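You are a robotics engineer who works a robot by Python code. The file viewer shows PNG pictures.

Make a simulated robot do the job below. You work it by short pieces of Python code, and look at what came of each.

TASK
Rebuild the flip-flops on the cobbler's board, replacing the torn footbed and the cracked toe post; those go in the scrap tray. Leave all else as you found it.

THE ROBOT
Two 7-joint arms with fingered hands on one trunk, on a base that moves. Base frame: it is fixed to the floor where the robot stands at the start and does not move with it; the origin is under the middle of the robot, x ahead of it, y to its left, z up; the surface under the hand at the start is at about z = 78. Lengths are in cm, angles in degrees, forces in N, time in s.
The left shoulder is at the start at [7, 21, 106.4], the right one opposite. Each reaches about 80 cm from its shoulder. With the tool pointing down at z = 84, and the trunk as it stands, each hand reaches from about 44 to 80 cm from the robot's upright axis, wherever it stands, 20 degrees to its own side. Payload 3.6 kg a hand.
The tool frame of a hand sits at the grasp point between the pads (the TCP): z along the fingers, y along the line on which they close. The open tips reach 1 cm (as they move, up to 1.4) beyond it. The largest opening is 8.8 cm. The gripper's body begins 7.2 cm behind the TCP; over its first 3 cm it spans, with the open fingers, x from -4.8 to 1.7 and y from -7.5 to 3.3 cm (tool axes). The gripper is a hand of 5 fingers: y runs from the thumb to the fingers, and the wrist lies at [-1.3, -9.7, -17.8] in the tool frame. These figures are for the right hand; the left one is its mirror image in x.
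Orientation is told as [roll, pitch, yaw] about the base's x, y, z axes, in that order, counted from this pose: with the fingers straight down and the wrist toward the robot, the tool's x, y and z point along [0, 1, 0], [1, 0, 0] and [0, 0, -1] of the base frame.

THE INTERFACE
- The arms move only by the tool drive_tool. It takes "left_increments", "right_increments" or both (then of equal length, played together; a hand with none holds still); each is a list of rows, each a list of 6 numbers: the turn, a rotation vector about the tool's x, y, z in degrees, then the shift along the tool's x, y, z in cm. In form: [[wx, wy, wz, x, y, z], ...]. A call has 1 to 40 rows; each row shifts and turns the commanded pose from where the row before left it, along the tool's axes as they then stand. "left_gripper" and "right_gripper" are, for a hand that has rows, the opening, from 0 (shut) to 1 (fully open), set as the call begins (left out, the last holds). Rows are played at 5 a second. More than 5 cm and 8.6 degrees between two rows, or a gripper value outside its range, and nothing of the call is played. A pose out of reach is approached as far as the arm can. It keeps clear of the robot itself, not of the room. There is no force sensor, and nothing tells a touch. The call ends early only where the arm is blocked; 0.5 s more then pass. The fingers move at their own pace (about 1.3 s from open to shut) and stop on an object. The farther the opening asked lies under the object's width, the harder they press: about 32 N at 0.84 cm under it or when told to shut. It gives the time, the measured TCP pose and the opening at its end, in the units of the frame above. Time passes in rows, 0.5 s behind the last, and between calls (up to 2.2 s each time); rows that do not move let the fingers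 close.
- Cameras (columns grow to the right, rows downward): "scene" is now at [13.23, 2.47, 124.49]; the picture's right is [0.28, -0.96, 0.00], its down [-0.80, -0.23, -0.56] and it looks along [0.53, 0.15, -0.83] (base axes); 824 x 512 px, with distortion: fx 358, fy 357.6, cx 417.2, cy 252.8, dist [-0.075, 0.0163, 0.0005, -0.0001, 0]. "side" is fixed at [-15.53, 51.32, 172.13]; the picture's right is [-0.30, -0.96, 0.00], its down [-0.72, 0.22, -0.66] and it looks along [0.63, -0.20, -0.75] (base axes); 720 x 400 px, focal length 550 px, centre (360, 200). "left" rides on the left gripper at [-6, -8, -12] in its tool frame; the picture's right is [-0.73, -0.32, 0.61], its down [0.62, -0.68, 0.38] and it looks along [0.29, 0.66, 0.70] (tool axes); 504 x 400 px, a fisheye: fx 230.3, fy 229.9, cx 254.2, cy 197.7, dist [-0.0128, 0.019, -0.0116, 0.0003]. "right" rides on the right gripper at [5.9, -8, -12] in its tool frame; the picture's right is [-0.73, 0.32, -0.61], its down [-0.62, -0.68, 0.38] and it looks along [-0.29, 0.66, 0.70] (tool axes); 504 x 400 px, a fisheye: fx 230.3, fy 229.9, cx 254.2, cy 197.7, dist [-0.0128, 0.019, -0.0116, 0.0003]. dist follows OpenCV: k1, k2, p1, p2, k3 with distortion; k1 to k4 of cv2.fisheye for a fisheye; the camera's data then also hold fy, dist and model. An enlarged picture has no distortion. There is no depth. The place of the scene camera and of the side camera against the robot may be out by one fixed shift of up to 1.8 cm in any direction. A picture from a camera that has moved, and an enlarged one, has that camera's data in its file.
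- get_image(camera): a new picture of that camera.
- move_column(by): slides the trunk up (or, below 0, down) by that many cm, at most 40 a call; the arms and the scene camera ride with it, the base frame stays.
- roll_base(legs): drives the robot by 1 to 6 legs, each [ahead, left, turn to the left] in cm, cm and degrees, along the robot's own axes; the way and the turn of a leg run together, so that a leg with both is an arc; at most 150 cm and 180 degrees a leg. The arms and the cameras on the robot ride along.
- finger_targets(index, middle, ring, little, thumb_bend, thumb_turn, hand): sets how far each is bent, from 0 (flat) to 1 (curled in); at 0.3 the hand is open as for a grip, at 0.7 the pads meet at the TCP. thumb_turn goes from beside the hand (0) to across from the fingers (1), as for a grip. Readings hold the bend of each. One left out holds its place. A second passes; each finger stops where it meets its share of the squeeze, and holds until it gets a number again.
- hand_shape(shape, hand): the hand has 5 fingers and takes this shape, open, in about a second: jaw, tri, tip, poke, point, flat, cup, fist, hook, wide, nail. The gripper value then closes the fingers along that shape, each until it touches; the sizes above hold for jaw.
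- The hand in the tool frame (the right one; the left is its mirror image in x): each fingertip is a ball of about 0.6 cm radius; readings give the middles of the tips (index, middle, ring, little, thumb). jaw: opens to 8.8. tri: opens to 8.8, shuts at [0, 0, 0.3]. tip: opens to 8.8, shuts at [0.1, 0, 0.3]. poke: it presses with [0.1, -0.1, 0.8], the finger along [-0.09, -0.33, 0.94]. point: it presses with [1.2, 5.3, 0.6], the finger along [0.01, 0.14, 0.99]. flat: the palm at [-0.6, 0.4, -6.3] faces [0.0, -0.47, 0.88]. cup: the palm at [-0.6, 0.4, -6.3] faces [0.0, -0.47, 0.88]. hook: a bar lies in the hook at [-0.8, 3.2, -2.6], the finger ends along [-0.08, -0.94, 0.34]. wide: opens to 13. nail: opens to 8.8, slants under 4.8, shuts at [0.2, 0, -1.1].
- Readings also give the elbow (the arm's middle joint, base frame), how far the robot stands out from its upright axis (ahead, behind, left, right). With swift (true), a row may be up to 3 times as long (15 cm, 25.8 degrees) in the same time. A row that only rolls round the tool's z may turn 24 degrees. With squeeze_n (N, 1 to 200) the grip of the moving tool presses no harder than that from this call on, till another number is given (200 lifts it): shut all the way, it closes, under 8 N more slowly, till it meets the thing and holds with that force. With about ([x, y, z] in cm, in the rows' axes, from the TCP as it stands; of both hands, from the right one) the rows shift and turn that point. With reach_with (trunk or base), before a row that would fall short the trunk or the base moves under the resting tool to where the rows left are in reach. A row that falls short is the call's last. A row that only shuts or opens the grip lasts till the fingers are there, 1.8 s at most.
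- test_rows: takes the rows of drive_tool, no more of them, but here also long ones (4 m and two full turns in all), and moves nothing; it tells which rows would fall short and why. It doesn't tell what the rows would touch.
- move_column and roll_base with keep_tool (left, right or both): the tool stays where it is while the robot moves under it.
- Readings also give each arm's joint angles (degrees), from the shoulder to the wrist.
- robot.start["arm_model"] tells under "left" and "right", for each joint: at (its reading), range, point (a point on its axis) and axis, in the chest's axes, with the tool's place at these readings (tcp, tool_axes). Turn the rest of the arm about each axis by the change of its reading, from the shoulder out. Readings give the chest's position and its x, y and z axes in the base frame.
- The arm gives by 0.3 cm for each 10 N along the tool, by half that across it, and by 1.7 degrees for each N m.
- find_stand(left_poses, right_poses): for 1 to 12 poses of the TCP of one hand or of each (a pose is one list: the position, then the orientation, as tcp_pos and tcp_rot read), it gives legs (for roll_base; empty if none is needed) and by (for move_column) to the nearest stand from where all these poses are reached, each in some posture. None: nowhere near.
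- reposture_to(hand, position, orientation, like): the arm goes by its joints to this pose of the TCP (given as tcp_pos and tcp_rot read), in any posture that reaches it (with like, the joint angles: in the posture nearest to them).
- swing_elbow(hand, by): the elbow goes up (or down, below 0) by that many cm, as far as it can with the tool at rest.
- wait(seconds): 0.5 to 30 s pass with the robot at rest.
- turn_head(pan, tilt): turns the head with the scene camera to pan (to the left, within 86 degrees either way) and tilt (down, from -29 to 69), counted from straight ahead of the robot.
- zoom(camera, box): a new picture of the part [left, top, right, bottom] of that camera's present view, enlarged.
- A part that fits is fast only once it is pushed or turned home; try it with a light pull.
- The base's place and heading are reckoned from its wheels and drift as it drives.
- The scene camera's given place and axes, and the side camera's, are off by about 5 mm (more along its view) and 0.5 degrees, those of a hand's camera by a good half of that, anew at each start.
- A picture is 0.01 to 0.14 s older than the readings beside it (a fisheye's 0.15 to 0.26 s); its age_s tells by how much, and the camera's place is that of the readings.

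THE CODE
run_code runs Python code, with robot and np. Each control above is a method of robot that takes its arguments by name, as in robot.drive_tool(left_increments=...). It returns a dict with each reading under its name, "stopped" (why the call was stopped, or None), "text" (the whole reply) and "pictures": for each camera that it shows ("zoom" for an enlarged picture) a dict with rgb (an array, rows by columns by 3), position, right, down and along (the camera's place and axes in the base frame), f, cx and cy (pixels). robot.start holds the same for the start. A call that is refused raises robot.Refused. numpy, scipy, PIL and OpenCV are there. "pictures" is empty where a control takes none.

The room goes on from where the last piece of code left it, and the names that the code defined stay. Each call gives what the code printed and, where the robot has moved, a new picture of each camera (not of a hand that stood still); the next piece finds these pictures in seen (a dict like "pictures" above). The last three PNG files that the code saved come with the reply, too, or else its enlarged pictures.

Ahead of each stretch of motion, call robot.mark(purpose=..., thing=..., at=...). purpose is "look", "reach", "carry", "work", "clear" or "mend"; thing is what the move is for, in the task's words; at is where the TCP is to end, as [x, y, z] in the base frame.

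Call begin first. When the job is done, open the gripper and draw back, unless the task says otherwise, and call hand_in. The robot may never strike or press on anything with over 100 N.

Request:
begin()

```text
The code runs in /workdir/runs/start0.
time_s: 0.0
left_tcp_pos: [36.22, 40.41, 94.16]
left_tcp_rot: [-0.1, 0.2, 0.0]
left_grip_width: 8.78
left_shape: jaw
left_bend: [0.3, 0.3, 0.3, 0.3, 0.3, 0.97]
left_fingertips: [[-0.56, 4.91, 0.25], [0.9, 4.94, 0.24], [2.25, 4.95, 0.01], [3.6, 4.82, -1.52], [0.04, -5.03, 0.08]]
left_joint angles: [-46.8, 68.8, 69.4, 134.0, 78.0, -80.9, 24.1]
left_elbow: [1.29, 50.7, 99.58]
right_tcp_pos: [56.63, -4.52, 100.51]
right_tcp_rot: [-0.2, 0.1, 0.1]
right_grip_width: 8.77
right_shape: jaw
right_bend: [0.3, 0.3, 0.3, 0.3, 0.3, 0.97]
right_fingertips: [[0.47, 4.97, 0.2], [-0.85, 5.05, 0.35], [-2.34, 4.98, -0.04], [-3.56, 4.81, -1.61], [0.02, -4.96, 0.09]]
right_joint angles: [109.2, 26.6, -93.2, 96.5, 72.7, -80.9, 71.7]
right_elbow: [34.19, -32.42, 115.65]
trunk travel left (down, up): [-60.0, 34.0]
robot x, y, heading: [0.14, -0.22, -0.0]
stands out: [63.0, 26.7, 57.4, 38.2]
chest position: [0.06, 0.14, 106.42]
chest axes: [[1.0, 0.0, -0.0021], [0.0, 1.0, -0.0012], [0.0021, 0.0012, 1.0]]
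head pan, tilt: [16.2, 56.1]
at 0 s; pictures: scene, right, left, side
```

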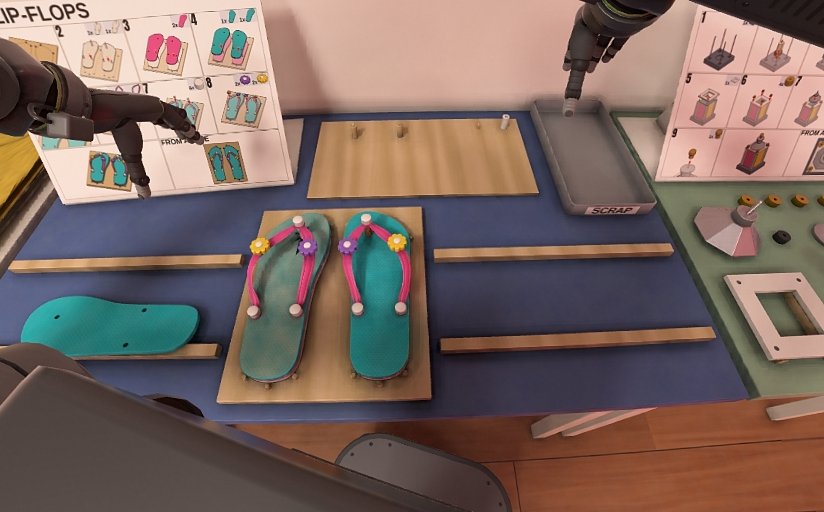

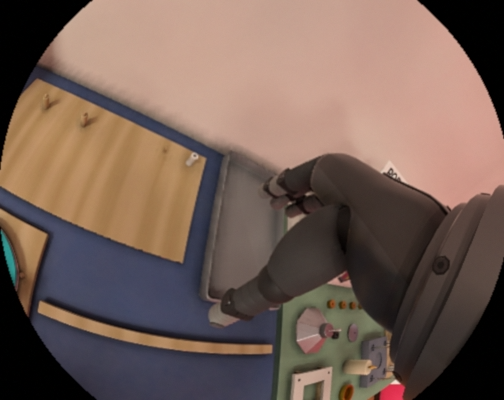

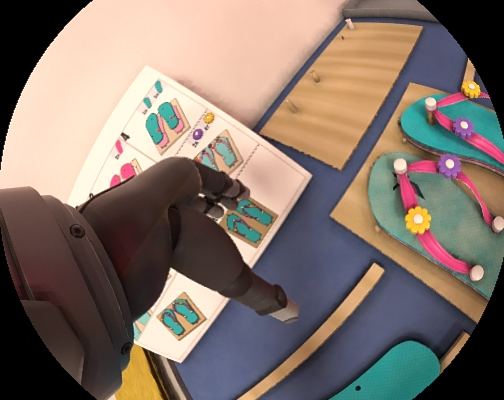

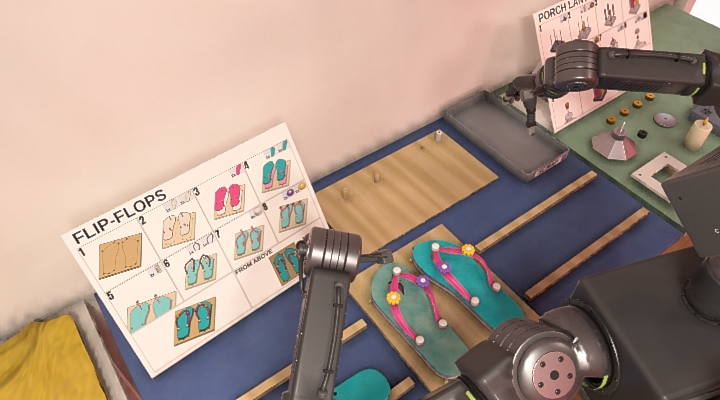

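```python
from PIL import Image
import cv2
def save(p,name):
    Image.fromarray(p['rgb']).save(name)
def zoom(cam,box,name=None):
    r=robot.zoom(camera=cam,box=box)
    p=r['pictures']['zoom']
    if name: save(p,name)
    return p
z1=zoom('side',[55,115,335,385],'z1.png')
z2=zoom('scene',[0,0,310,210],'z2.png')
z3=zoom('scene',[210,195,450,410],'z3.png')
print(z1['rgb'].shape, {k:v for k,v in z1.items() if k!='rgb'})
print(robot.start.keys())
print({k:v for k,v in robot.start['pictures']['scene'].items() if k!='rgb'})
print(robot.start['arm_model'])
```

```text
(400, 720, 3) {'position': array([-15.53,  51.32, 172.13]), 'right': array([-0.2958, -0.9553,  0.    ]), 'down': array([-0.7157,  0.2216, -0.6623]), 'along': array([ 0.6327, -0.1959, -0.7492]), 'f': 814.1, 'cx': 533.3, 'cy': 125.9, 'age_s': 0.115}
dict_keys(['stopped', 'text', 'time_s', 'left_tcp_pos', 'left_tcp_rot', 'left_grip_width', 'left_shape', 'left_bend', 'left_fingertips', 'left_joint angles', 'left_elbow', 'right_tcp_pos', 'right_tcp_rot', 'right_grip_width', 'right_shape', 'right_bend', 'right_fingertips', 'right_joint angles', 'right_elbow', 'trunk travel left (down, up)', 'robot x, y, heading', 'stands out', 'chest position', 'chest axes', 'head pan, tilt', 'pictures', 'arm_model'])
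{'position': array([ 13.23,   2.47, 124.49]), 'right': array([ 2.796e-01, -9.601e-01,  6.000e-04]), 'down': array([-0.798 , -0.2327, -0.556 ]), 'along': array([ 0.534 ,  0.155 , -0.8312]), 'f': 358.0, 'cx': 417.2, 'cy': 252.8, 'fy': 357.6, 'dist': array([-0.075 ,  0.0163,  0.0005, -0.0001,  0.    ]), 'model': 'radial', 'age_s': 0.103}
{'left': {'at': [-46.79, 68.76, 69.4, 133.96, 77.96, -80.94, 24.07], 'range': [[-66.0, 170.0], [-23.0, 147.0], [-147.0, 147.0], [2.0, 144.0], [-164.0, 164.0], [-81.0, 81.0], [-172.0, 172.0]], 'point': [[6.78, 14.11, 0.05], [6.78, 20.9, 0.05], [4.35, 29.48, -2.22], [1.24, 50.49, -6.54], [10.04, 49.37, -2.46], [26.15, 41.38, 5.83], [29.48, 41.39, 1.45]], 'axis': [[0.0, -1.0, -0.0012], [0.6862, 0.0009, -0.7274], [0.2635, -0.9324, 0.2475], [0.4038, -0.1264, -0.9061], [-0.8136, 0.4034, -0.4188], [-0.325, -0.9127, -0.2478], [-0.6043, -0.0011, 0.7968]], 'slides': [False, False, False, False, False, False, False], 'tcp': [35.9, 40.15, -11.92], 'tool_axes': [[0.0, 1.0, 0.0014], [1.0, 0.0, 0.0031], [0.0031, 0.0014, -1.0]]}, 'right': {'at': [109.24, 26.65, -93.24, 96.54, 72.72, -80.88, 71.73], 'range': [[-66.0, 170.0], [-23.0, 147.0], [-147.0, 147.0], [2.0, 144.0], [-164.0, 164.0], [-81.0, 81.0], [-172.0, 172.0]], 'point': [[6.78, -14.36, 0.01], [6.78, -21.16, 0.0], [14.54, -25.29, 2.72], [33.93, -32.33, 9.35], [39.71, -24.59, 10.82], [46.48, -6.03, 12.04], [49.81, -6.02, 7.66]], 'axis': [[0.0, -1.0, -0.0012], [0.3315, 0.0011, -0.9435], [0.8433, -0.4488, 0.2957], [-0.307, 0.0494, 0.9504], [0.3423, 0.9375, 0.0619], [0.7567, -0.3141, 0.5733], [0.6042, 0.0011, -0.7968]], 'slides': [False, False, False, False, False, False, False], 'tcp': [56.23, -4.74, -5.71], 'tool_axes': [[-0.0002, 1.0, 0.0013], [1.0, 0.0002, 0.003], [0.003, 0.0013, -1.0]]}}
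at 0 s; pictures: z1.png, z2.png, z3.png
```

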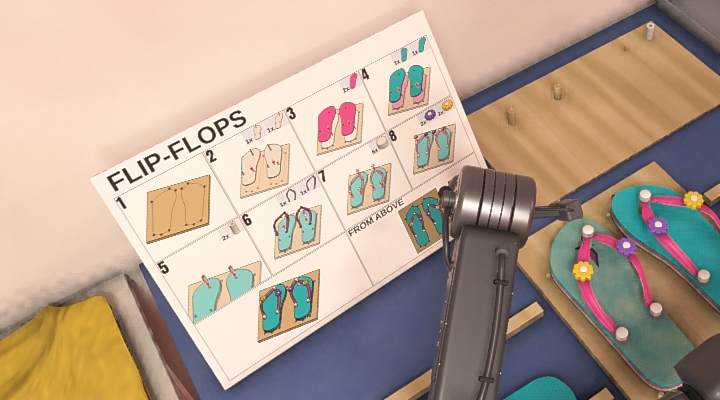

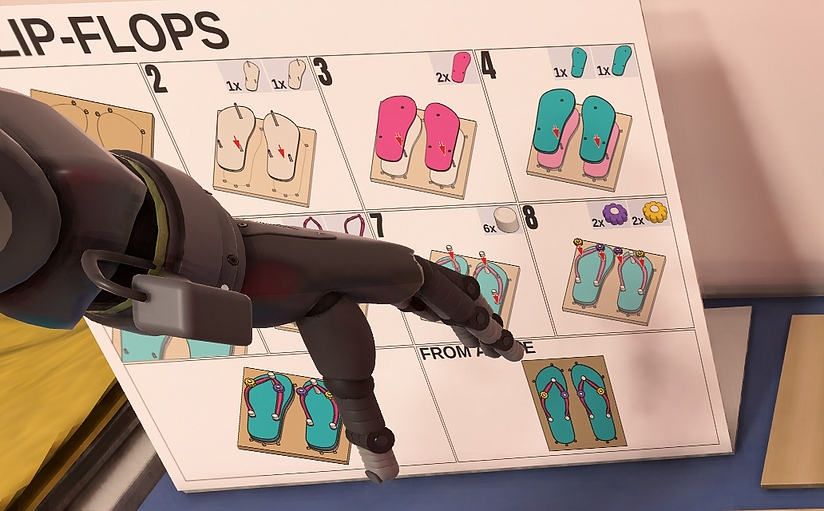

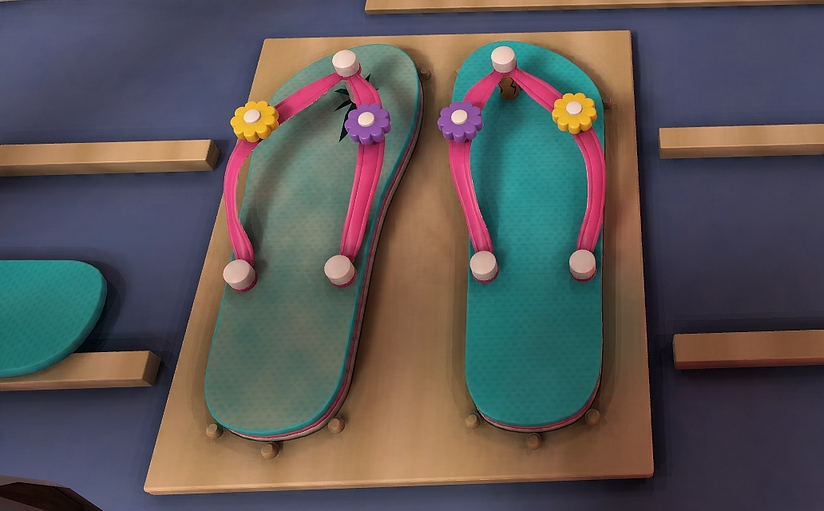

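```python
z1=zoom('side',[150,175,260,250],'z1.png')
z2=zoom('side',[110,240,230,345],'z2.png')
z3=zoom('side',[220,145,320,270],'z3.png')
```

```text
at 0 s; pictures: z1.png, z2.png, z3.png
```

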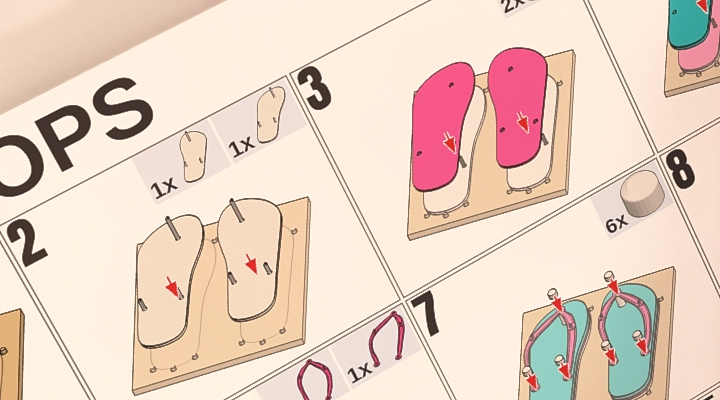

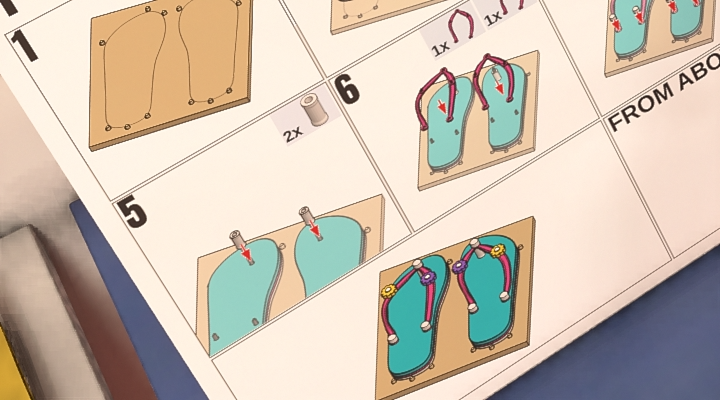

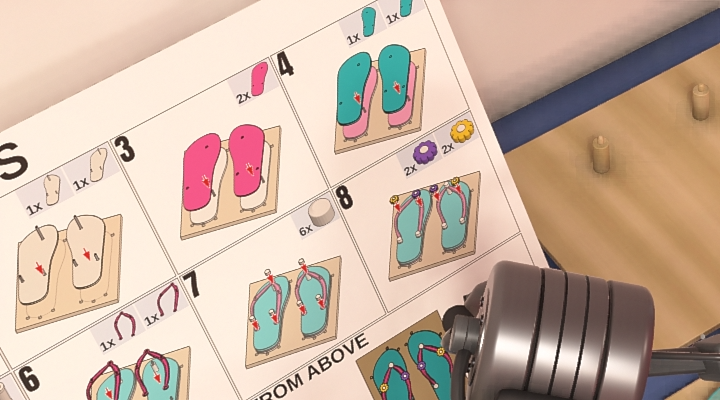

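```python
z1=zoom('scene',[240,200,420,330],'z1.png')
z2=zoom('scene',[330,100,560,205],'z2.png')
z3=zoom('side',[350,225,520,380],'z3.png')
```

```text
at 0 s; pictures: z1.png, z2.png, z3.png
```

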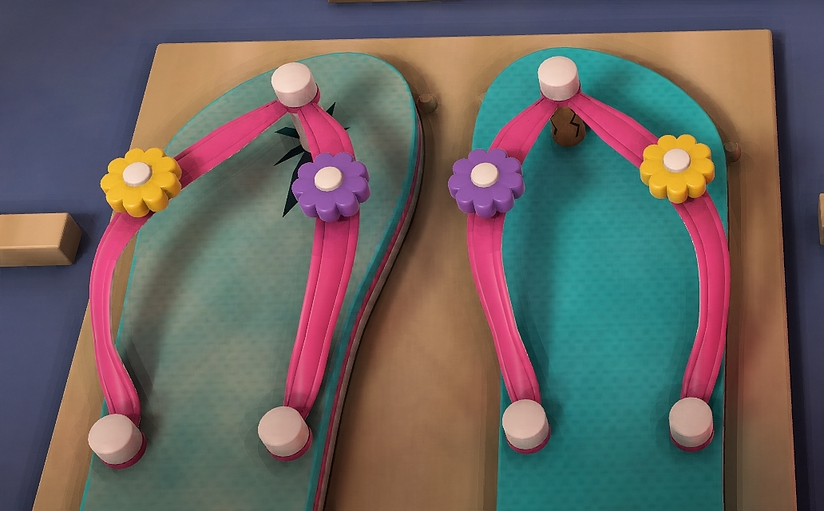

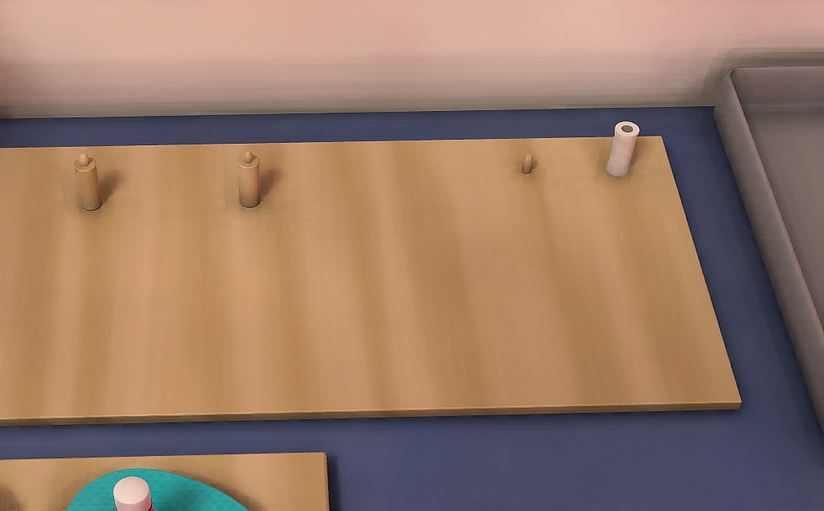

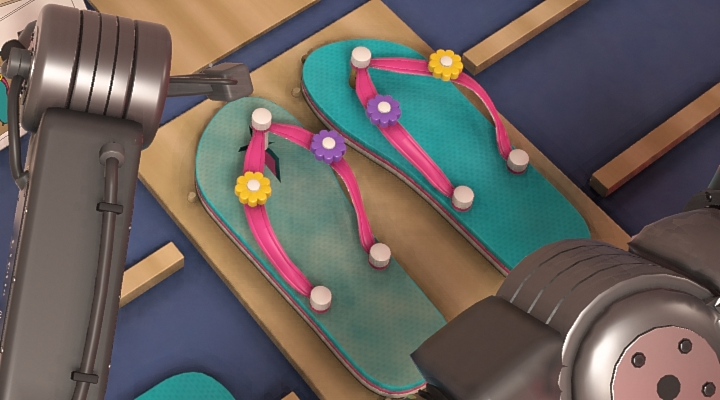

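```python
from scipy.spatial.transform import Rotation as Rot
from scipy.optimize import least_squares
np.set_printoptions(precision=2,suppress=True,linewidth=150)
def Kof(p): return np.array([[p['f'],0,p['cx']],[0,p.get('fy',p['f']),p['cy']],[0,0,1.]])
def Rc(p):
    R=np.array([p['right'],p['down'],p['along']],float)
    u,s,vt=np.linalg.svd(R); return u@vt
def ray(p,uv):
    uv=np.array(uv,float).reshape(-1,1,2)
    m=p.get('model')
    if m=='radial':
        n=cv2.undistortPointsIter(uv,Kof(p),np.array(p['dist'],float),None,None,(3,100,1e-9)).reshape(-1,2)
        d=np.c_[n,np.ones(len(n))]
    elif m and 'fish' in m:
        K=Kof(p); x=(uv[:,0,0]-K[0,2])/K[0,0]; y=(uv[:,0,1]-K[1,2])/K[1,1]
        td=np.hypot(x,y); t=td.copy(); k=p['dist']
        for _ in range(30):
            t=td/(1+k[0]*t**2+k[1]*t**4+k[2]*t**6+k[3]*t**8)
        s=np.sin(t)/np.maximum(td,1e-9)
        d=np.c_[x*s,y*s,np.cos(t)]
    else:
        K=Kof(p); d=np.c_[(uv[:,0,0]-K[0,2])/K[0,0],(uv[:,0,1]-K[1,2])/K[1,1],np.ones(len(uv))]
    d=d@Rc(p); d/=np.linalg.norm(d,axis=1)[:,None]
    return d
def proj(p,X):
    X=np.array(X,float).reshape(-1,3); c=(X-p['position'])@Rc(p).T
    m=p.get('model'); K=Kof(p)
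    if m=='radial':
        return cv2.projectPoints(c,np.zeros(3),np.zeros(3),K,np.array(p['dist'],float))[0].reshape(-1,2)
    if m and 'fish' in m:
        r=np.hypot(c[:,0],c[:,1]); t=np.arctan2(r,c[:,2]); k=p['dist']
        td=t*(1+k[0]*t**2+k[1]*t**4+k[2]*t**6+k[3]*t**8)
        return np.c_[K[0,0]*td*c[:,0]/np.maximum(r,1e-9)+K[0,2],K[1,1]*td*c[:,1]/np.maximum(r,1e-9)+K[1,2]]
    return np.c_[K[0,0]*c[:,0]/c[:,2]+K[0,2],K[1,1]*c[:,1]/c[:,2]+K[1,2]]
def onz(p,uv,z):
    d=ray(p,uv); t=(z-p['position'][2])/d[:,2]
    return (p['position']+d*t[:,None]).squeeze()
def tri(obs):
    A=np.zeros((3,3)); b=np.zeros(3); L=[]
    for p,uv in obs:
        d=ray(p,uv)[0]; M=np.eye(3)-np.outer(d,d); A+=M; b+=M@p['position']; L.append((M,p['position']))
    X=np.linalg.solve(A,b)
    return X,np.array([np.linalg.norm(M@(X-o)) for M,o in L])
R0=np.array([[0,1,0],[1,0,0],[0,0,-1.]]).T
def Rtool(rpy): return Rot.from_euler('xyz',rpy,degrees=True).as_matrix()@R0
def rpy_of(R): return Rot.from_matrix(R@R0.T).as_euler('xyz',degrees=True)
S0=robot.start['pictures']
for k in S0: print(k,{a:b for a,b in S0[k].items() if a!='rgb'})
z1=zoom('scene',[0,240,250,395],'z1.png')
z2=zoom('left',[250,250,504,400],'z2.png')
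z3=zoom('left',[340,70,504,300],'z3.png')
print({a:b for a,b in z3.items() if a!='rgb'}, z3['rgb'].shape)
```

```text
scene {'position': array([ 13.23,   2.47, 124.49]), 'right': array([ 0.28, -0.96,  0.  ]), 'down': array([-0.8 , -0.23, -0.56]), 'along': array([ 0.53,  0.15, -0.83]), 'f': 358.0, 'cx': 417.2, 'cy': 252.8, 'fy': 357.6, 'dist': array([-0.07,  0.02,  0.  , -0.  ,  0.  ]), 'model': 'radial', 'age_s': 0.103}
right {'position': array([ 48.64,   1.44, 112.43]), 'right': array([ 0.32, -0.73,  0.61]), 'down': array([-0.68, -0.62, -0.38]), 'along': array([ 0.66, -0.29, -0.7 ]), 'f': 230.3, 'cx': 254.2, 'cy': 197.7, 'fy': 229.9, 'dist': array([-0.01,  0.02, -0.01,  0.  ]), 'model': 'fisheye', 'age_s': 0.205}
left {'position': array([ 28.39,  34.37, 106.18]), 'right': array([-0.32, -0.73, -0.61]), 'down': array([-0.68,  0.62, -0.38]), 'along': array([ 0.66,  0.29, -0.7 ]), 'f': 230.3, 'cx': 254.2, 'cy': 197.7, 'fy': 229.9, 'dist': array([-0.01,  0.02, -0.01,  0.  ]), 'model': 'fisheye', 'age_s': 0.246}
side {'position': array([-15.53,  51.32, 172.13]), 'right': array([-0.3 , -0.96,  0.  ]), 'down': array([-0.72,  0.22, -0.66]), 'along': array([ 0.63, -0.2 , -0.75]), 'f': 549.5, 'cx': 360.0, 'cy': 200.0, 'age_s': 0.115}
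{'position': array([ 28.39,  34.37, 106.18]), 'right': array([-0.32, -0.73, -0.61]), 'down': array([-0.68,  0.62, -0.38]), 'along': array([ 0.66,  0.29, -0.7 ]), 'f': 117.5, 'cx': 251.8, 'cy': 251.8, 'age_s': 0.246} (504, 504, 3)
at 0 s; pictures: z1.png, z2.png, z3.png
```

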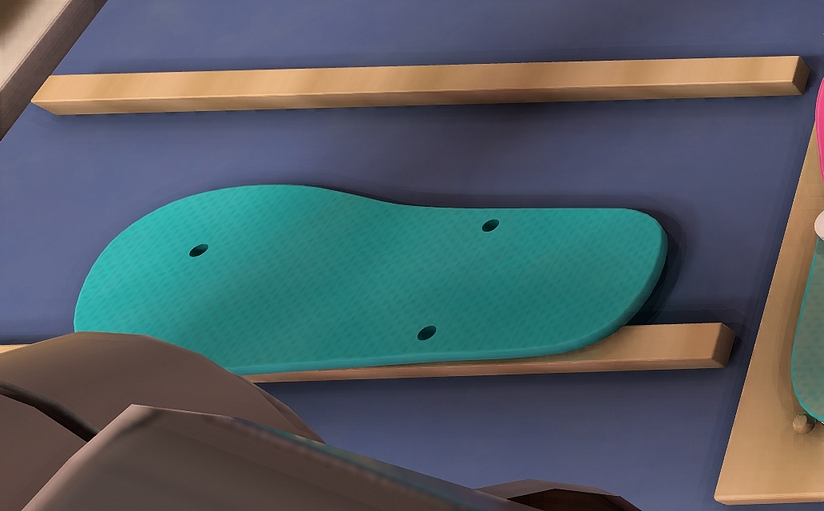

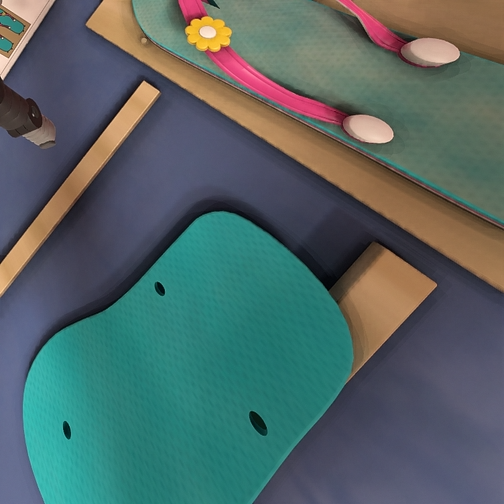

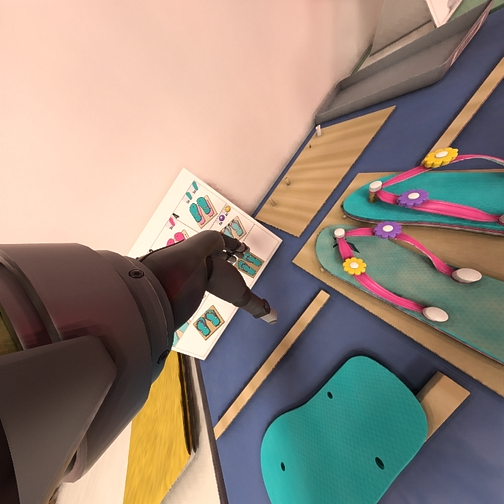

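```python
from PIL import ImageDraw
def grid(p,name,step=50,scale=1,box=None,pts=None):
    im=Image.fromarray(p['rgb'] if isinstance(p,dict) else p)
    if box is None: box=[0,0,im.width,im.height]
    im=im.crop(box).resize((int((box[2]-box[0])*scale),int((box[3]-box[1])*scale)),Image.BICUBIC)
    d=ImageDraw.Draw(im)
    if step:
      for x in range(int(np.ceil(box[0]/step)*step),box[2],step):
        X=(x+.5-box[0])*scale; d.line([X,0,X,8],fill=(255,255,0)); d.text((X+2,8),str(x),fill=(255,255,0))
        for y in range(int(np.ceil(box[1]/step)*step),box[3],step):
            Y=(y+.5-box[1])*scale; d.line([X-2,Y,X+2,Y],fill=(255,255,0)); d.line([X,Y-2,X,Y+2],fill=(255,255,0))
      for y in range(int(np.ceil(box[1]/step)*step),box[3],step):
        Y=(y+.5-box[1])*scale; d.line([0,Y,8,Y],fill=(255,255,0)); d.text((10,Y-5),str(y),fill=(255,255,0))
    if pts is not None:
        for q in np.array(pts).reshape(-1,2):
            X,Y=(q[0]+.5-box[0])*scale,(q[1]+.5-box[1])*scale
            d.ellipse([X-1.5,Y-1.5,X+1.5,Y+1.5],fill=(255,0,0))
    im.save(name)
Z={}
Z['sA']=zoom('scene',[240,200,420,330])
Z['sB']=zoom('scene',[210,195,450,410])
Z['sC']=zoom('scene',[330,100,560,205])
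Z['sD']=zoom('scene',[0,240,250,395])
Z['dA']=zoom('side',[350,225,520,380])
Z['dB']=zoom('side',[320,110,510,230])
Z['lA']=zoom('left',[380,70,504,290])
Z['lB']=zoom('left',[250,250,504,400])
Z['lC']=zoom('left',[260,5,430,175])
Z['rA']=zoom('right',[10,70,220,270])
for k in Z: print(k,Z[k]['rgb'].shape,Z[k]['f'],Z[k]['cx'],Z[k]['cy'],Z[k]['along'])
grid(Z['lA'],'a.png',scale=2);grid(Z['lC'],'b.png',scale=2);grid(Z['rA'],'c.png',scale=2)
```

```text
sA (511, 824, 3) 1377.1 754.6 207.5 [ 0.53  0.15 -0.83]
sB (511, 824, 3) 821.2 620.5 136.4 [ 0.53  0.15 -0.83]
sC (511, 824, 3) 1253.4 310.7 614.3 [ 0.53  0.15 -0.83]
sD (511, 824, 3) 1038.1 1316.8 51.8 [ 0.53  0.15 -0.83]
dA (400, 720, 3) 1418.1 166.5 -64.5 [ 0.63 -0.2  -0.75]
dB (400, 720, 3) 1831.7 176.7 300.0 [ 0.63 -0.2  -0.75]
lA (504, 504, 3) 117.5 251.8 251.8 [ 0.66  0.29 -0.7 ]
lB (504, 504, 3) 232.3 5.7 5.7 [ 0.66  0.29 -0.7 ]
lC (504, 504, 3) 237.8 -6.1 509.8 [ 0.66  0.29 -0.7 ]
rA (504, 504, 3) 185.0 396.5 396.5 [ 0.66 -0.29 -0.7 ]
at 0 s; pictures: a.png, b.png, c.png
```

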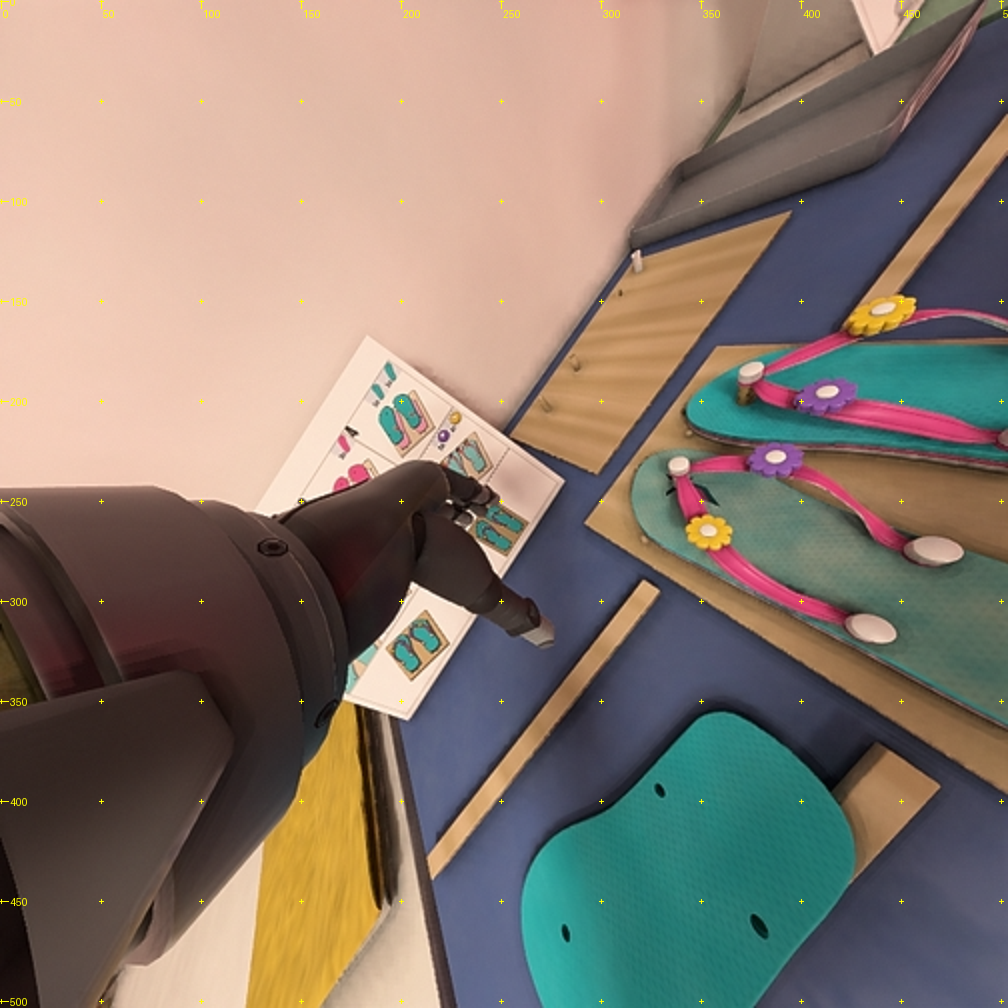

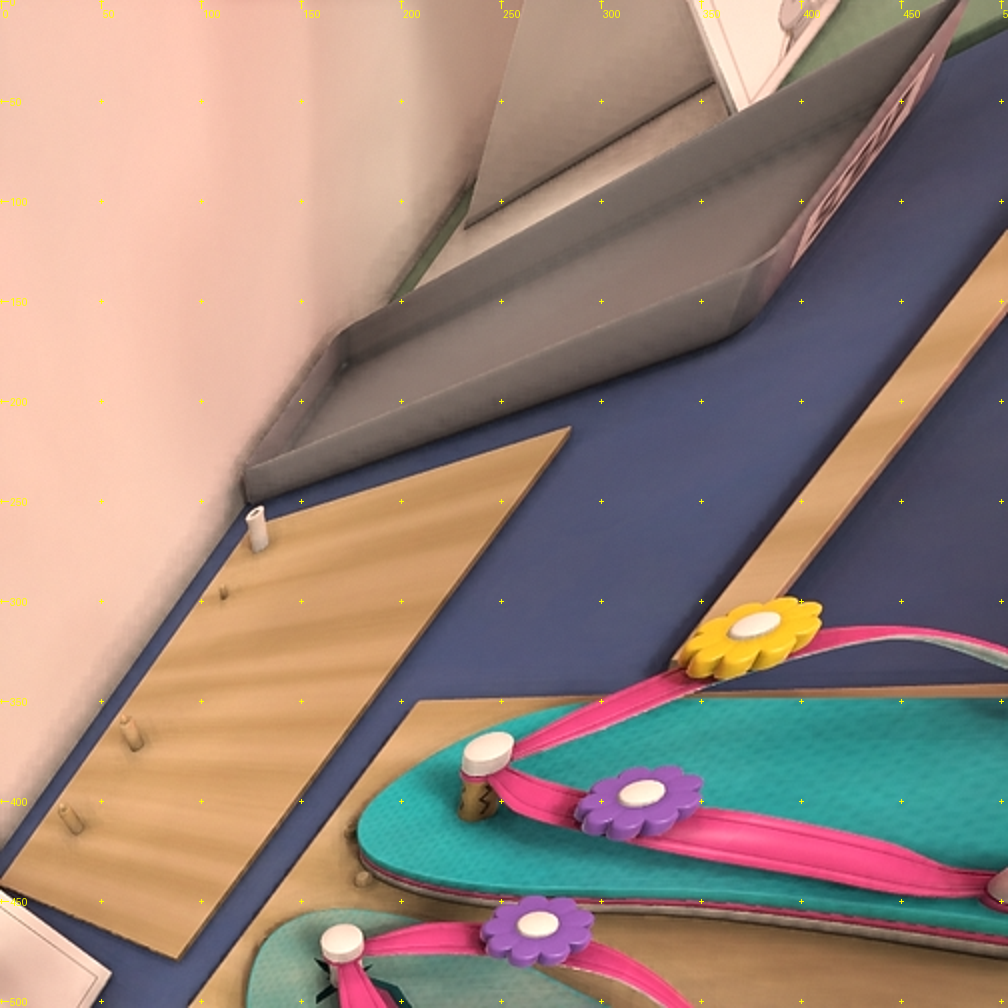

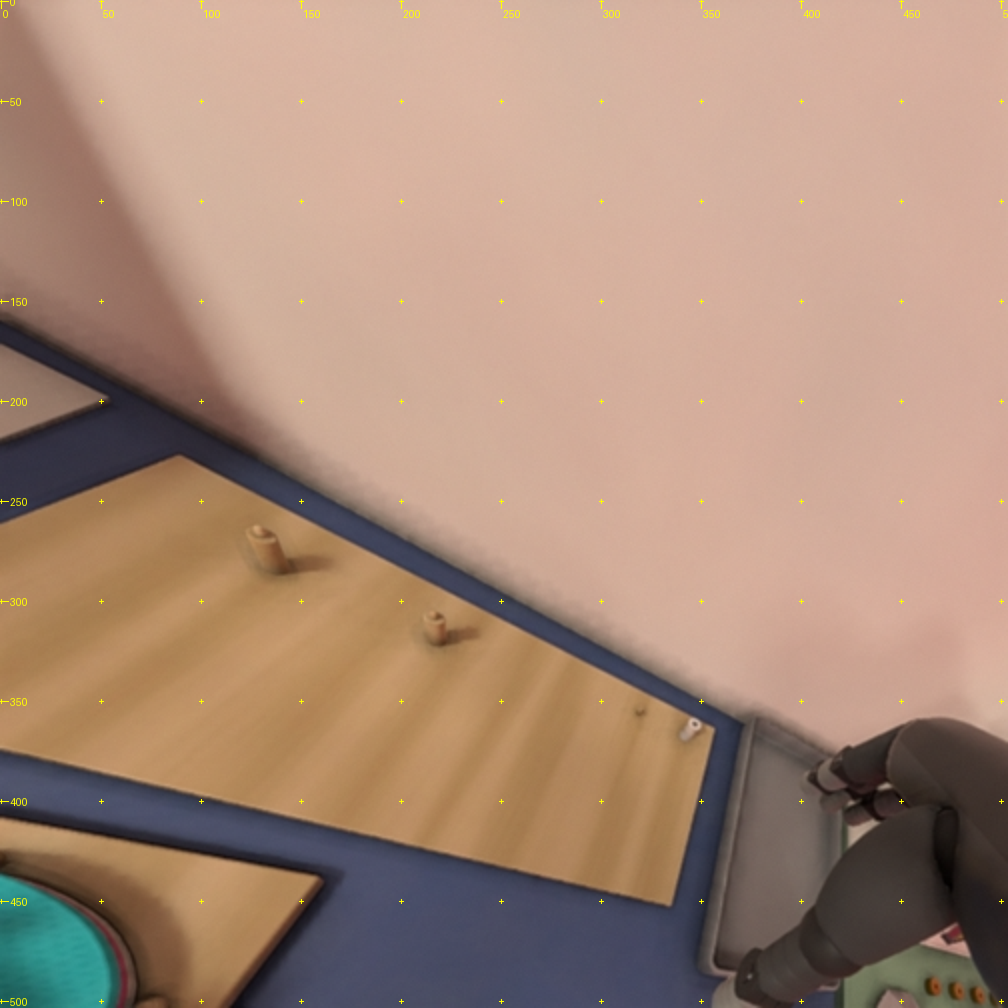

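```python
h=lambda x,y:(x/2-.5,y/2-.5)
OB={'sA':dict(Lt=(293,78),Rt=(558,72),Ly=(136,173),Lp=(328,178),Rp=(484,174),Ry=(676,160),Lo=(111,435),Li=(283,428),Ri=(524,420),Ro=(691,418),bFL=(158,44),bFR=(771,30)),
'dA':dict(Lt=(261,116),Rt=(360,54),Ly=(253,185),Lp=(329,143),Rp=(384,107),Ry=(446,61),Lo=(320,295),Li=(380,251),Ri=(463,194),Ro=(518,157)),
'lA':dict(Lt=h(679,464),Rt=h(750,371),Ly=h(708,530),Lp=h(776,457),Rp=h(827,392),Ry=h(883,309),Lo=h(872,628),Li=h(937,551),hi=h(659,790),ht=h(565,932),ho=h(759,925),bFL=h(586,523),bFR=h(716,347),pNR=h(791,212),pNL=h(597,473)),
'lC':dict(Rt=h(489,746),Lt=h(343,938),Ry=h(756,625),Rp=h(642,793),Lp=h(538,923),post=h(255,512),pNR=h(570,427),pNL=h(178,958),peg1=h(63,806),peg2=h(126,718),bFR=h(416,701),pin=h(223,589)),
'rA':dict(pFL=h(180,455),pFR=h(714,728),pNR=h(671,906),peg1=h(258,528),peg2=h(433,614),post=h(695,723),bFR=h(322,877),pin=h(640,709)),
'sC':dict(peg1=(82,155),peg2=(248,154),pin=(528,156),post=(627,128),pFR=(662,136),pNR=(740,403),bFR=(326,453),Rt=(131,489)),
'sD':dict(ht=(198,250),hi=(490,225),ho=(427,333))}
OB['S']=dict(pFL=(321,121),pNL=(307,195))
Z['S']=S0['scene']
camof={'s':0,'S':0,'d':1,'l':2,'r':3}
def adj(p,c):
    q=dict(p); R=Rot.from_rotvec(np.radians(c[3:])).as_matrix()
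    q['position']=p['position']+c[:3]
    for k in('right','down','along'): q[k]=R@p[k]
    return q
names=sorted({n for o in OB.values() for n in o})
names=[n for n in names if sum(n in o for o in OB.values())>=2]
X0=np.array([tri([(Z[k],o[n]) for k,o in OB.items() if n in o])[0] for n in names])
def res(x):
    C=x[:24].reshape(4,6); X=x[24:].reshape(-1,3); r=[]
    for k,o in OB.items():
        p=adj(Z[k],C[camof[k[0]]]); ns=[n for n in o if n in names]
        r+=list(((proj(p,X[[names.index(n) for n in ns]])-np.array([o[n] for n in ns]))/(0.7 if k[0] in 'lrS' else 1.2)).ravel())
    r+=list(C[0,:3]/1.2)+list(C[1,:3]/1.2)+list(C[2,:3]/.2)+list(C[3,:3]/.2)+list(C[:2,3:].ravel()/.4)+list(C[2:,3:].ravel()/.25)
    return np.array(r)
s=least_squares(res,np.r_[np.zeros(24),X0.ravel()])
print(s.cost,len(s.fun)); C=s.x[:24].reshape(4,6); print(C)
P=dict(zip(names,s.x[24:].reshape(-1,3)))
for n in names: print(n,P[n])
sc=adj(S0['scene'],C[0])
for n,uv in dict(tNL=(205,420),tNR=(748,399),tFR=(612,112),tFL=(300,114),trayNL=(566,212),trayNR=(657,207),trayFL=(532,100),trayFR=(600,98),sheetBR=(295,184),sheetBL=(63,204)).items(): print(n,onz(sc,uv,78),onz(sc,uv,80))
```

```text
21.990030855230927 164
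[[ 0.1  -0.55 -0.67 -0.34  0.05  0.5 ]
 [-0.21 -0.16 -0.23  0.05 -0.   -0.03]
 [-0.23 -0.09  0.24 -0.11 -0.07 -0.37]
 [ 0.24  0.11 -0.21  0.02 -0.09 -0.1 ]]
Li [27.22 22.09 81.87]
Lo [25.36 27.35 81.89]
Lp [34.87 23.3  85.29]
Lt [38.9  26.9  84.62]
Ly [33.17 29.66 85.26]
Ri [29.72 14.53 82.05]
Ro [31.39  9.28 82.06]
Rp [36.55 18.29 85.29]
Rt [41.96 17.79 84.68]
Ry [39.01 12.21 85.31]
bFL [42.42 36.61 79.22]
bFR [50.91 12.19 79.01]
hi [21.52 44.25 78.93]
ho [16.41 42.32 79.95]
ht [16.63 56.02 79.01]
pFL [67.43 38.4  78.67]
pFR [80.27  0.4  78.58]
pNL [47.51 31.5  78.94]
pNR [60.31 -6.23 78.56]
peg1 [64.73 29.78 81.8 ]
peg2 [67.45 21.42 81.77]
pin [74.65  7.37 79.6 ]
post [76.19  2.42 81.46]
tNL [11.95 27.92 78.  ] [12.01 26.78 80.  ]
tNR [ 33.43 -36.59  78.  ] [ 32.55 -34.91  80.  ]
tFR [ 90.65 -19.74  78.  ] [ 87.27 -18.79  80.  ]
tFL [69.27 44.4  78.  ] [66.82 42.55 80.  ]
trayNL [ 57.93 -11.3   78.  ] [ 55.98 -10.72  80.  ]
trayNR [ 64.15 -27.03  78.  ] [ 61.93 -25.77  80.  ]
trayFL [89.16 -2.21 78.  ] [85.85 -2.03 80.  ]
trayFR [ 95.34 -17.17  78.  ] [ 91.76 -16.34  80.  ]
sheetBR [50.37 35.5  78.  ] [48.75 34.03 80.  ]
sheetBL [34.14 74.64 78.  ] [33.23 71.46 80.  ]
at 0 s; pictures: none, as the robot has not moved
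```

```python
AM=robot.start['arm_model']
def fk(hand,q,full=False):
    m=AM[hand]; R=np.eye(3); t=np.zeros(3); pts=[]; axs=[]
    for i in range(7):
        a=np.array(m['axis'][i]); a=a/np.linalg.norm(a); p=np.array(m['point'][i])
        pts.append(R@p+t); axs.append(R@a)
        Ri=Rot.from_rotvec(a*np.radians(q[i]-m['at'][i])).as_matrix()
        t=t+R@(p-Ri@p); R=R@Ri
    pos=R@np.array(m['tcp'])+t; Rt=R@np.array(m['tool_axes']).T
    return (pos,Rt,np.array(pts),np.array(axs)) if full else (pos,Rt)
def ik(hand,pos,R,q0,margin=4):
    rg=np.array(AM[hand]['range']); lo,hi=rg[:,0]+margin,rg[:,1]-margin
    q=np.clip(np.array(q0,float),lo,hi)
    for it in range(120):
        p,Rt,pts,axs=fk(hand,q,True)
        e=np.r_[pos-p,20*Rot.from_matrix(R@Rt.T).as_rotvec()]
        if np.linalg.norm(e)<.02: break
        J=np.r_[np.cross(axs,p-pts).T,20*axs.T]
        free=np.ones(7,bool)
        for _ in range(3):
            Jf=J*free; dq=Jf.T@np.linalg.solve(Jf@Jf.T+4*np.eye(6),e)
            bad=((q<=lo+1e-6)&(dq<0))|((q>=hi-1e-6)&(dq>0))
            if not bad.any(): break
            free&=~bad
        dq=np.degrees(dq); dq*=min(1,15/np.abs(dq).max()); q=np.clip(q+dq,lo,hi)
    return q,np.linalg.norm(e),pts
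TH=18.8
def t2b(u,v,z):
    c,s=np.cos(np.radians(TH)),np.sin(np.radians(TH)); return np.array([c*u-s*v,s*u+c*v,z])
def b2t(X):
    X=np.array(X,float); c,s=np.cos(np.radians(TH)),np.sin(np.radians(TH))
    return np.stack([c*X[...,0]+s*X[...,1],-s*X[...,0]+c*X[...,1],X[...,2]],-1)
for n in names: print(n,b2t(P[n]))
seeds={'right':[[40,40,-50,90,40,-50,30],[20,50,-30,90,60,-40,-20],[70,30,-70,70,70,-60,60]],'left':[[0,50,50,100,60,-60,20],[-20,40,30,90,60,-50,0],[-60,30,70,70,-70,-60,-60]]}
for hd in('left','right'):
    print(hd,fk(hd,np.zeros(7),True)[2],fk(hd,np.zeros(7))[0],fk(hd,np.zeros(7),True)[3])
```

```text
Li [32.88 12.14 81.87]
Lo [32.82 17.72 81.89]
Lp [40.52 10.82 85.29]
Lt [45.49 12.93 84.62]
Ly [40.96 17.39 85.26]
Ri [32.82  4.18 82.05]
Ro [32.71 -1.33 82.06]
Rp [40.5   5.54 85.29]
Rt [45.46  3.32 84.68]
Ry [40.86 -1.01 85.31]
bFL [51.95 20.98 79.22]
bFR [52.12 -4.86 79.01]
hi [34.64 34.96 78.93]
ho [29.18 34.77 79.95]
ht [33.79 47.68 79.01]
pFL [76.2  14.62 78.67]
pFR [ 76.11 -25.48  78.58]
pNL [55.13 14.51 78.94]
pNR [ 55.08 -25.33  78.56]
peg1 [70.87  7.33 81.8 ]
peg2 [70.75 -1.46 81.77]
pin [ 73.04 -17.08  79.6 ]
post [ 72.91 -22.27  81.46]
left [[  6.78  14.11   0.05]
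 [  6.79  20.9    0.05]
 [  6.8   20.91  -9.15]
 [  9.75  20.94 -30.62]
 [  6.86  20.95 -39.95]
 [  6.9   20.97 -59.75]
 [  6.92  20.98 -65.25]] [  3.98  19.74 -79.79] [[ 0. -1. -0.]
 [ 1.  0.  0.]
 [-0. -0.  1.]
 [ 0. -1. -0.]
 [-0. -0.  1.]
 [-0. -1. -0.]
 [-0. -0.  1.]]
right [[  6.78 -14.36   0.01]
 [  6.78 -21.16   0.  ]
 [  6.8  -21.15  -9.2 ]
 [  9.75 -21.12 -30.66]
 [  6.85 -21.11 -40.  ]
 [  6.89 -21.08 -59.79]
 [  6.9  -21.08 -65.29]] [  3.97 -19.8  -79.83] [[ 0. -1. -0.]
 [-1. -0. -0.]
 [ 0.  0. -1.]
 [ 0. -1. -0.]
 [ 0.  0. -1.]
 [ 0. -1. -0.]
 [ 0.  0. -1.]]
at 0 s; pictures: none, as the robot has not moved
```

```python
def best(hand,pos,rpy,ru,rv,dz,dh=0):
    Rz=Rot.from_euler('z',-dh,degrees=True).as_matrix()
    p=Rz@(np.array(pos,float)-[ru,rv,106.4+dz]); R=Rz@Rtool(rpy)
    out=[]
    sd=[[30,40,-40,90,40,-40,0],[0,50,-20,110,70,-40,0],[70,30,-70,70,70,-60,60],[30,70,-50,90,0,-40,-60]]
    for s_ in sd:
        q0=np.array(s_,float)
        if hand=='left': q0=q0*[1,1,1,1,1,1,1]*np.array([1,1,-1,1,-1,1,-1])
        q,e,pts=ik(hand,p,R,q0,6); out.append((e,q,pts[3]))
        if e<.05: break
    return min(out,key=lambda t:t[0])
T=[('right',(32.8,17.7,81.4),(0,0,90)),('right',(32.8,-1.3,81.4),(0,0,90)),('right',(45.5,12.9,84),(0,0,90)),('right',(45.5,3.3,84),(0,0,90)),
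('right',(72.9,-22.3,80.8),(0,0,0)),('right',(73,-17.1,80.8),(0,0,10)),('right',(34,15,80.5),(0,0,90)),('right',(60,-37,80),(0,0,90)),
('left',(38,15,84),(0,0,-90)),('left',(38,4,84),(0,0,-90)),('left',(32,40,79.5),(0,0,0)),('left',(36,15,80.5),(0,0,-90))]
for ru,rv in[(0,0),(-3,-2)]:
  for dz in(0,10,20):
    print(ru,rv,dz,[round(best(h_,p_,r_,ru,rv,dz)[0],1) for h_,p_,r_ in T])
for h_,p_,r_ in T: print(h_,p_,r_,best(h_,p_,r_,0,0,10))
```

```text
0 0 0 [np.float64(0.0), np.float64(0.0), np.float64(0.0), np.float64(0.0), np.float64(0.0), np.float64(0.0), np.float64(0.0), np.float64(1.8), np.float64(0.0), np.float64(0.0), np.float64(0.0), np.float64(0.0)]
0 0 10 [np.float64(0.0), np.float64(0.0), np.float64(0.0), np.float64(0.0), np.float64(0.0), np.float64(0.0), np.float64(0.0), np.float64(2.2), np.float64(0.0), np.float64(0.0), np.float64(0.0), np.float64(0.0)]
0 0 20 [np.float64(0.0), np.float64(0.0), np.float64(0.0), np.float64(0.0), np.float64(2.6), np.float64(2.9), np.float64(0.0), np.float64(4.8), np.float64(0.0), np.float64(0.0), np.float64(0.0), np.float64(0.0)]
-3 -2 0 [np.float64(0.0), np.float64(0.0), np.float64(0.0), np.float64(0.0), np.float64(0.0), np.float64(0.3), np.float64(0.0), np.float64(2.6), np.float64(0.0), np.float64(0.0), np.float64(0.0), np.float64(0.0)]
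-3 -2 10 [np.float64(0.0), np.float64(0.0), np.float64(0.0), np.float64(0.0), np.float64(1.6), np.float64(2.1), np.float64(0.0), np.float64(3.4), np.float64(0.0), np.float64(0.0), np.float64(0.0), np.float64(0.0)]
-3 -2 20 [np.float64(0.0), np.float64(0.0), np.float64(0.0), np.float64(0.0), np.float64(5.0), np.float64(5.6), np.float64(0.0), np.float64(6.1), np.float64(0.0), np.float64(0.0), np.float64(0.0), np.float64(0.0)]
right (32.8, 17.7, 81.4) (0, 0, 90) (np.float64(0.0014140823489675295), array([ 38.45,   2.32, -70.8 ,  98.42,  45.86, -70.46, -11.43]), array([ 26.7 , -19.63, -23.45]))
right (32.8, -1.3, 81.4) (0, 0, 90) (np.float64(0.0010754500594613884), array([ 33.66,  37.08, -63.16, 122.67,  60.08, -66.33, -21.01]), array([ 22.35, -37.56, -20.93]))
right (45.5, 12.9, 84) (0, 0, 90) (np.float64(0.004226714934845838), array([ 51.83,   5.98, -65.26,  81.72,  65.96, -67.41, -28.58]), array([ 31.77, -21.7 , -18.02]))
right (45.5, 3.3, 84) (0, 0, 90) (np.float64(0.0012486847478608023), array([ 50.02,  22.15, -63.43,  94.  ,  72.72, -67.8 , -32.29]), array([ 30.17, -30.29, -17.85]))
right (72.9, -22.3, 80.8) (0, 0, 0) (np.float64(0.006252229061755709), array([ 60.54,  11.53, -37.22,  30.59,  31.32, -48.21,  10.02]), array([ 34.42, -25.55, -12.89]))
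right (73, -17.1, 80.8) (0, 0, 10) (np.float64(0.010138868358445153), array([ 63.07,   6.93, -40.05,  25.35,  38.68, -45.69,  -0.61]), array([ 35.16, -22.99, -11.85]))
right (34, 15, 80.5) (0, 0, 90) (np.float64(0.015908500614380986), array([ 38.33,   7.04, -69.94, 100.1 ,  48.33, -68.99, -14.02]), array([ 26.7 , -22.17, -23.48]))
right (60, -37, 80) (0, 0, 90) (np.float64(2.228501837821302), array([  76.65,   32.92, -120.58,   21.44,  158.  ,  -75.  , -116.61]), array([ 32.83, -35.71,  -7.67]))
left (38, 15, 84) (0, 0, -90) (np.float64(0.012390342844257012), array([ 22.01,  49.69, -35.1 , 117.98,  80.57, -75.  , -46.51]), array([ 16.94,  43.23, -18.59]))
left (38, 4, 84) (0, 0, -90) (np.float64(0.01393566131789164), array([ 32.7 ,  35.44, -50.23, 116.75,  68.31, -74.42, -31.05]), array([ 22.59,  36.9 , -21.01]))
left (32, 40, 79.5) (0, 0, 0) (np.float64(0.0014587202551230019), array([-30.32,  21.21,  34.36, 126.86,  42.39, -70.82, -12.44]), array([ -5.23,  33.56, -25.35]))
left (36, 15, 80.5) (0, 0, -90) (np.float64(0.0040004961457086995), array([ 12.31,  46.65, -30.27, 118.33,  75.05, -75.  , -50.17]), array([ 13.99,  42.23, -20.99]))
at 0 s; pictures: none, as the robot has not moved
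```

```python
Z['l1']=zoom('left',[410,85,480,150],'z1.png')
Z['l2']=zoom('left',[385,150,455,235],'z2.png')
Z['s1']=zoom('scene',[235,285,335,395],'z3.png')
for k in('l1','l2','s1'): print(Z[k]['f'],Z[k]['along'])
```

```text
526.9 [ 0.66  0.29 -0.7 ]
861.3 [ 0.66  0.29 -0.7 ]
1601.9 [ 0.53  0.15 -0.83]
at 0 s; pictures: z1.png, z2.png, z3.png
```

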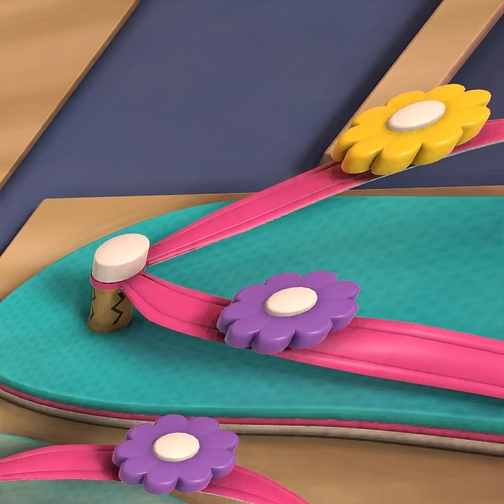

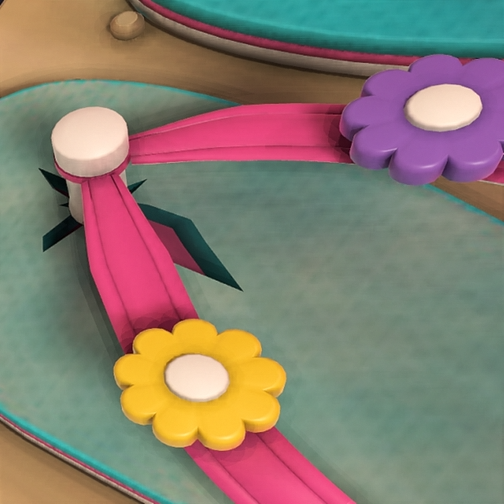

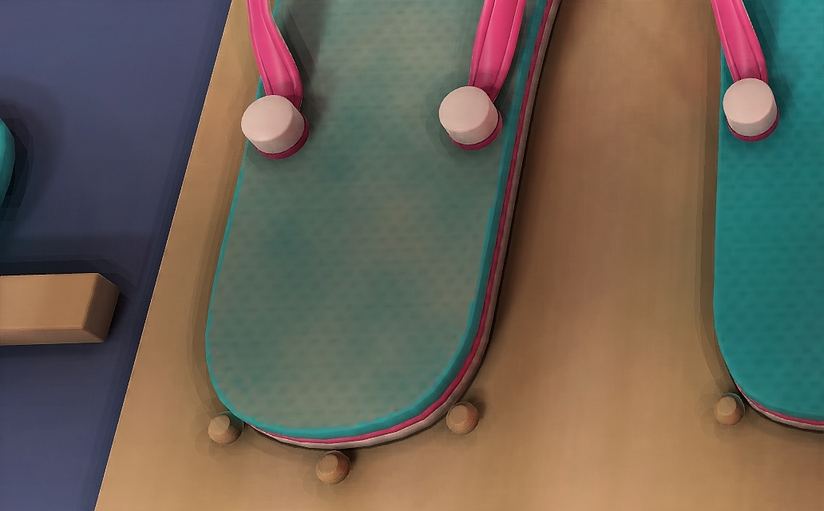

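```python
LOG=[]
def show(r,keys=None):
    print('stopped',r['stopped'],'t',r['time_s'])
    for k in r:
        if k in('text','pictures','stopped','time_s','arm_model'): continue
        if keys is None or any(x in k for x in keys): print(' ',k,r[k])
def keep(r):
    global last
    last=r; LOG.append({k:v for k,v in r.items() if k!='pictures'}); return r
robot.mark(purpose='reach',thing="flip-flops on the cobbler's board",at=[55.5,11,110.5])
r=keep(robot.roll_base(legs=[[0,-3,18.8]])); show(r,['robot'])
r=keep(robot.move_column(by=10))
r=keep(robot.turn_head(pan=10,tilt=60)); show(r)
```

```text
stopped None t 1.6
  robot x, y, heading [0.46, -2.84, 19.2]
stopped None t 4.5
  left_tcp_pos [21.6, 47.07, 104.28]
  left_tcp_rot [0.0, 0.1, 19.1]
  left_grip_width 8.78
  left_shape jaw
  left_bend [0.3, 0.3, 0.3, 0.3, 0.3, 0.97]
  left_fingertips [[-0.56, 4.91, 0.25], [0.9, 4.94, 0.24], [2.25, 4.95, 0.01], [3.6, 4.82, -1.52], [0.04, -5.03, 0.08]]
  left_joint angles [-46.7, 68.7, 69.4, 133.9, 78.0, -81.0, 23.9]
  left_elbow [-15.07, 45.25, 109.71]
  right_tcp_pos [55.54, 11.44, 110.35]
  right_tcp_rot [-0.1, 0.1, 19.1]
  right_grip_width 8.77
  right_shape jaw
  right_bend [0.3, 0.3, 0.3, 0.3, 0.3, 0.97]
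  right_fingertips [[0.47, 4.97, 0.2], [-0.85, 5.05, 0.35], [-2.34, 4.98, -0.04], [-3.56, 4.81, -1.61], [0.02, -4.96, 0.09]]
  right_joint angles [109.2, 26.7, -93.2, 96.6, 72.7, -81.0, 71.7]
  right_elbow [43.35, -21.86, 125.62]
  trunk travel left (down, up) [-70.0, 24.0]
  robot x, y, heading [0.45, -2.84, 19.2]
  stands out [63.0, 26.7, 57.4, 38.3]
  chest position [0.58, -2.71, 116.35]
  chest axes [[0.9451, 0.3267, -0.0021], [-0.3268, 0.9451, -0.0012], [0.0016, 0.0018, 1.0]]
  head pan, tilt [10.1, 60.0]
at 4 s; pictures: scene, right, left, side
```

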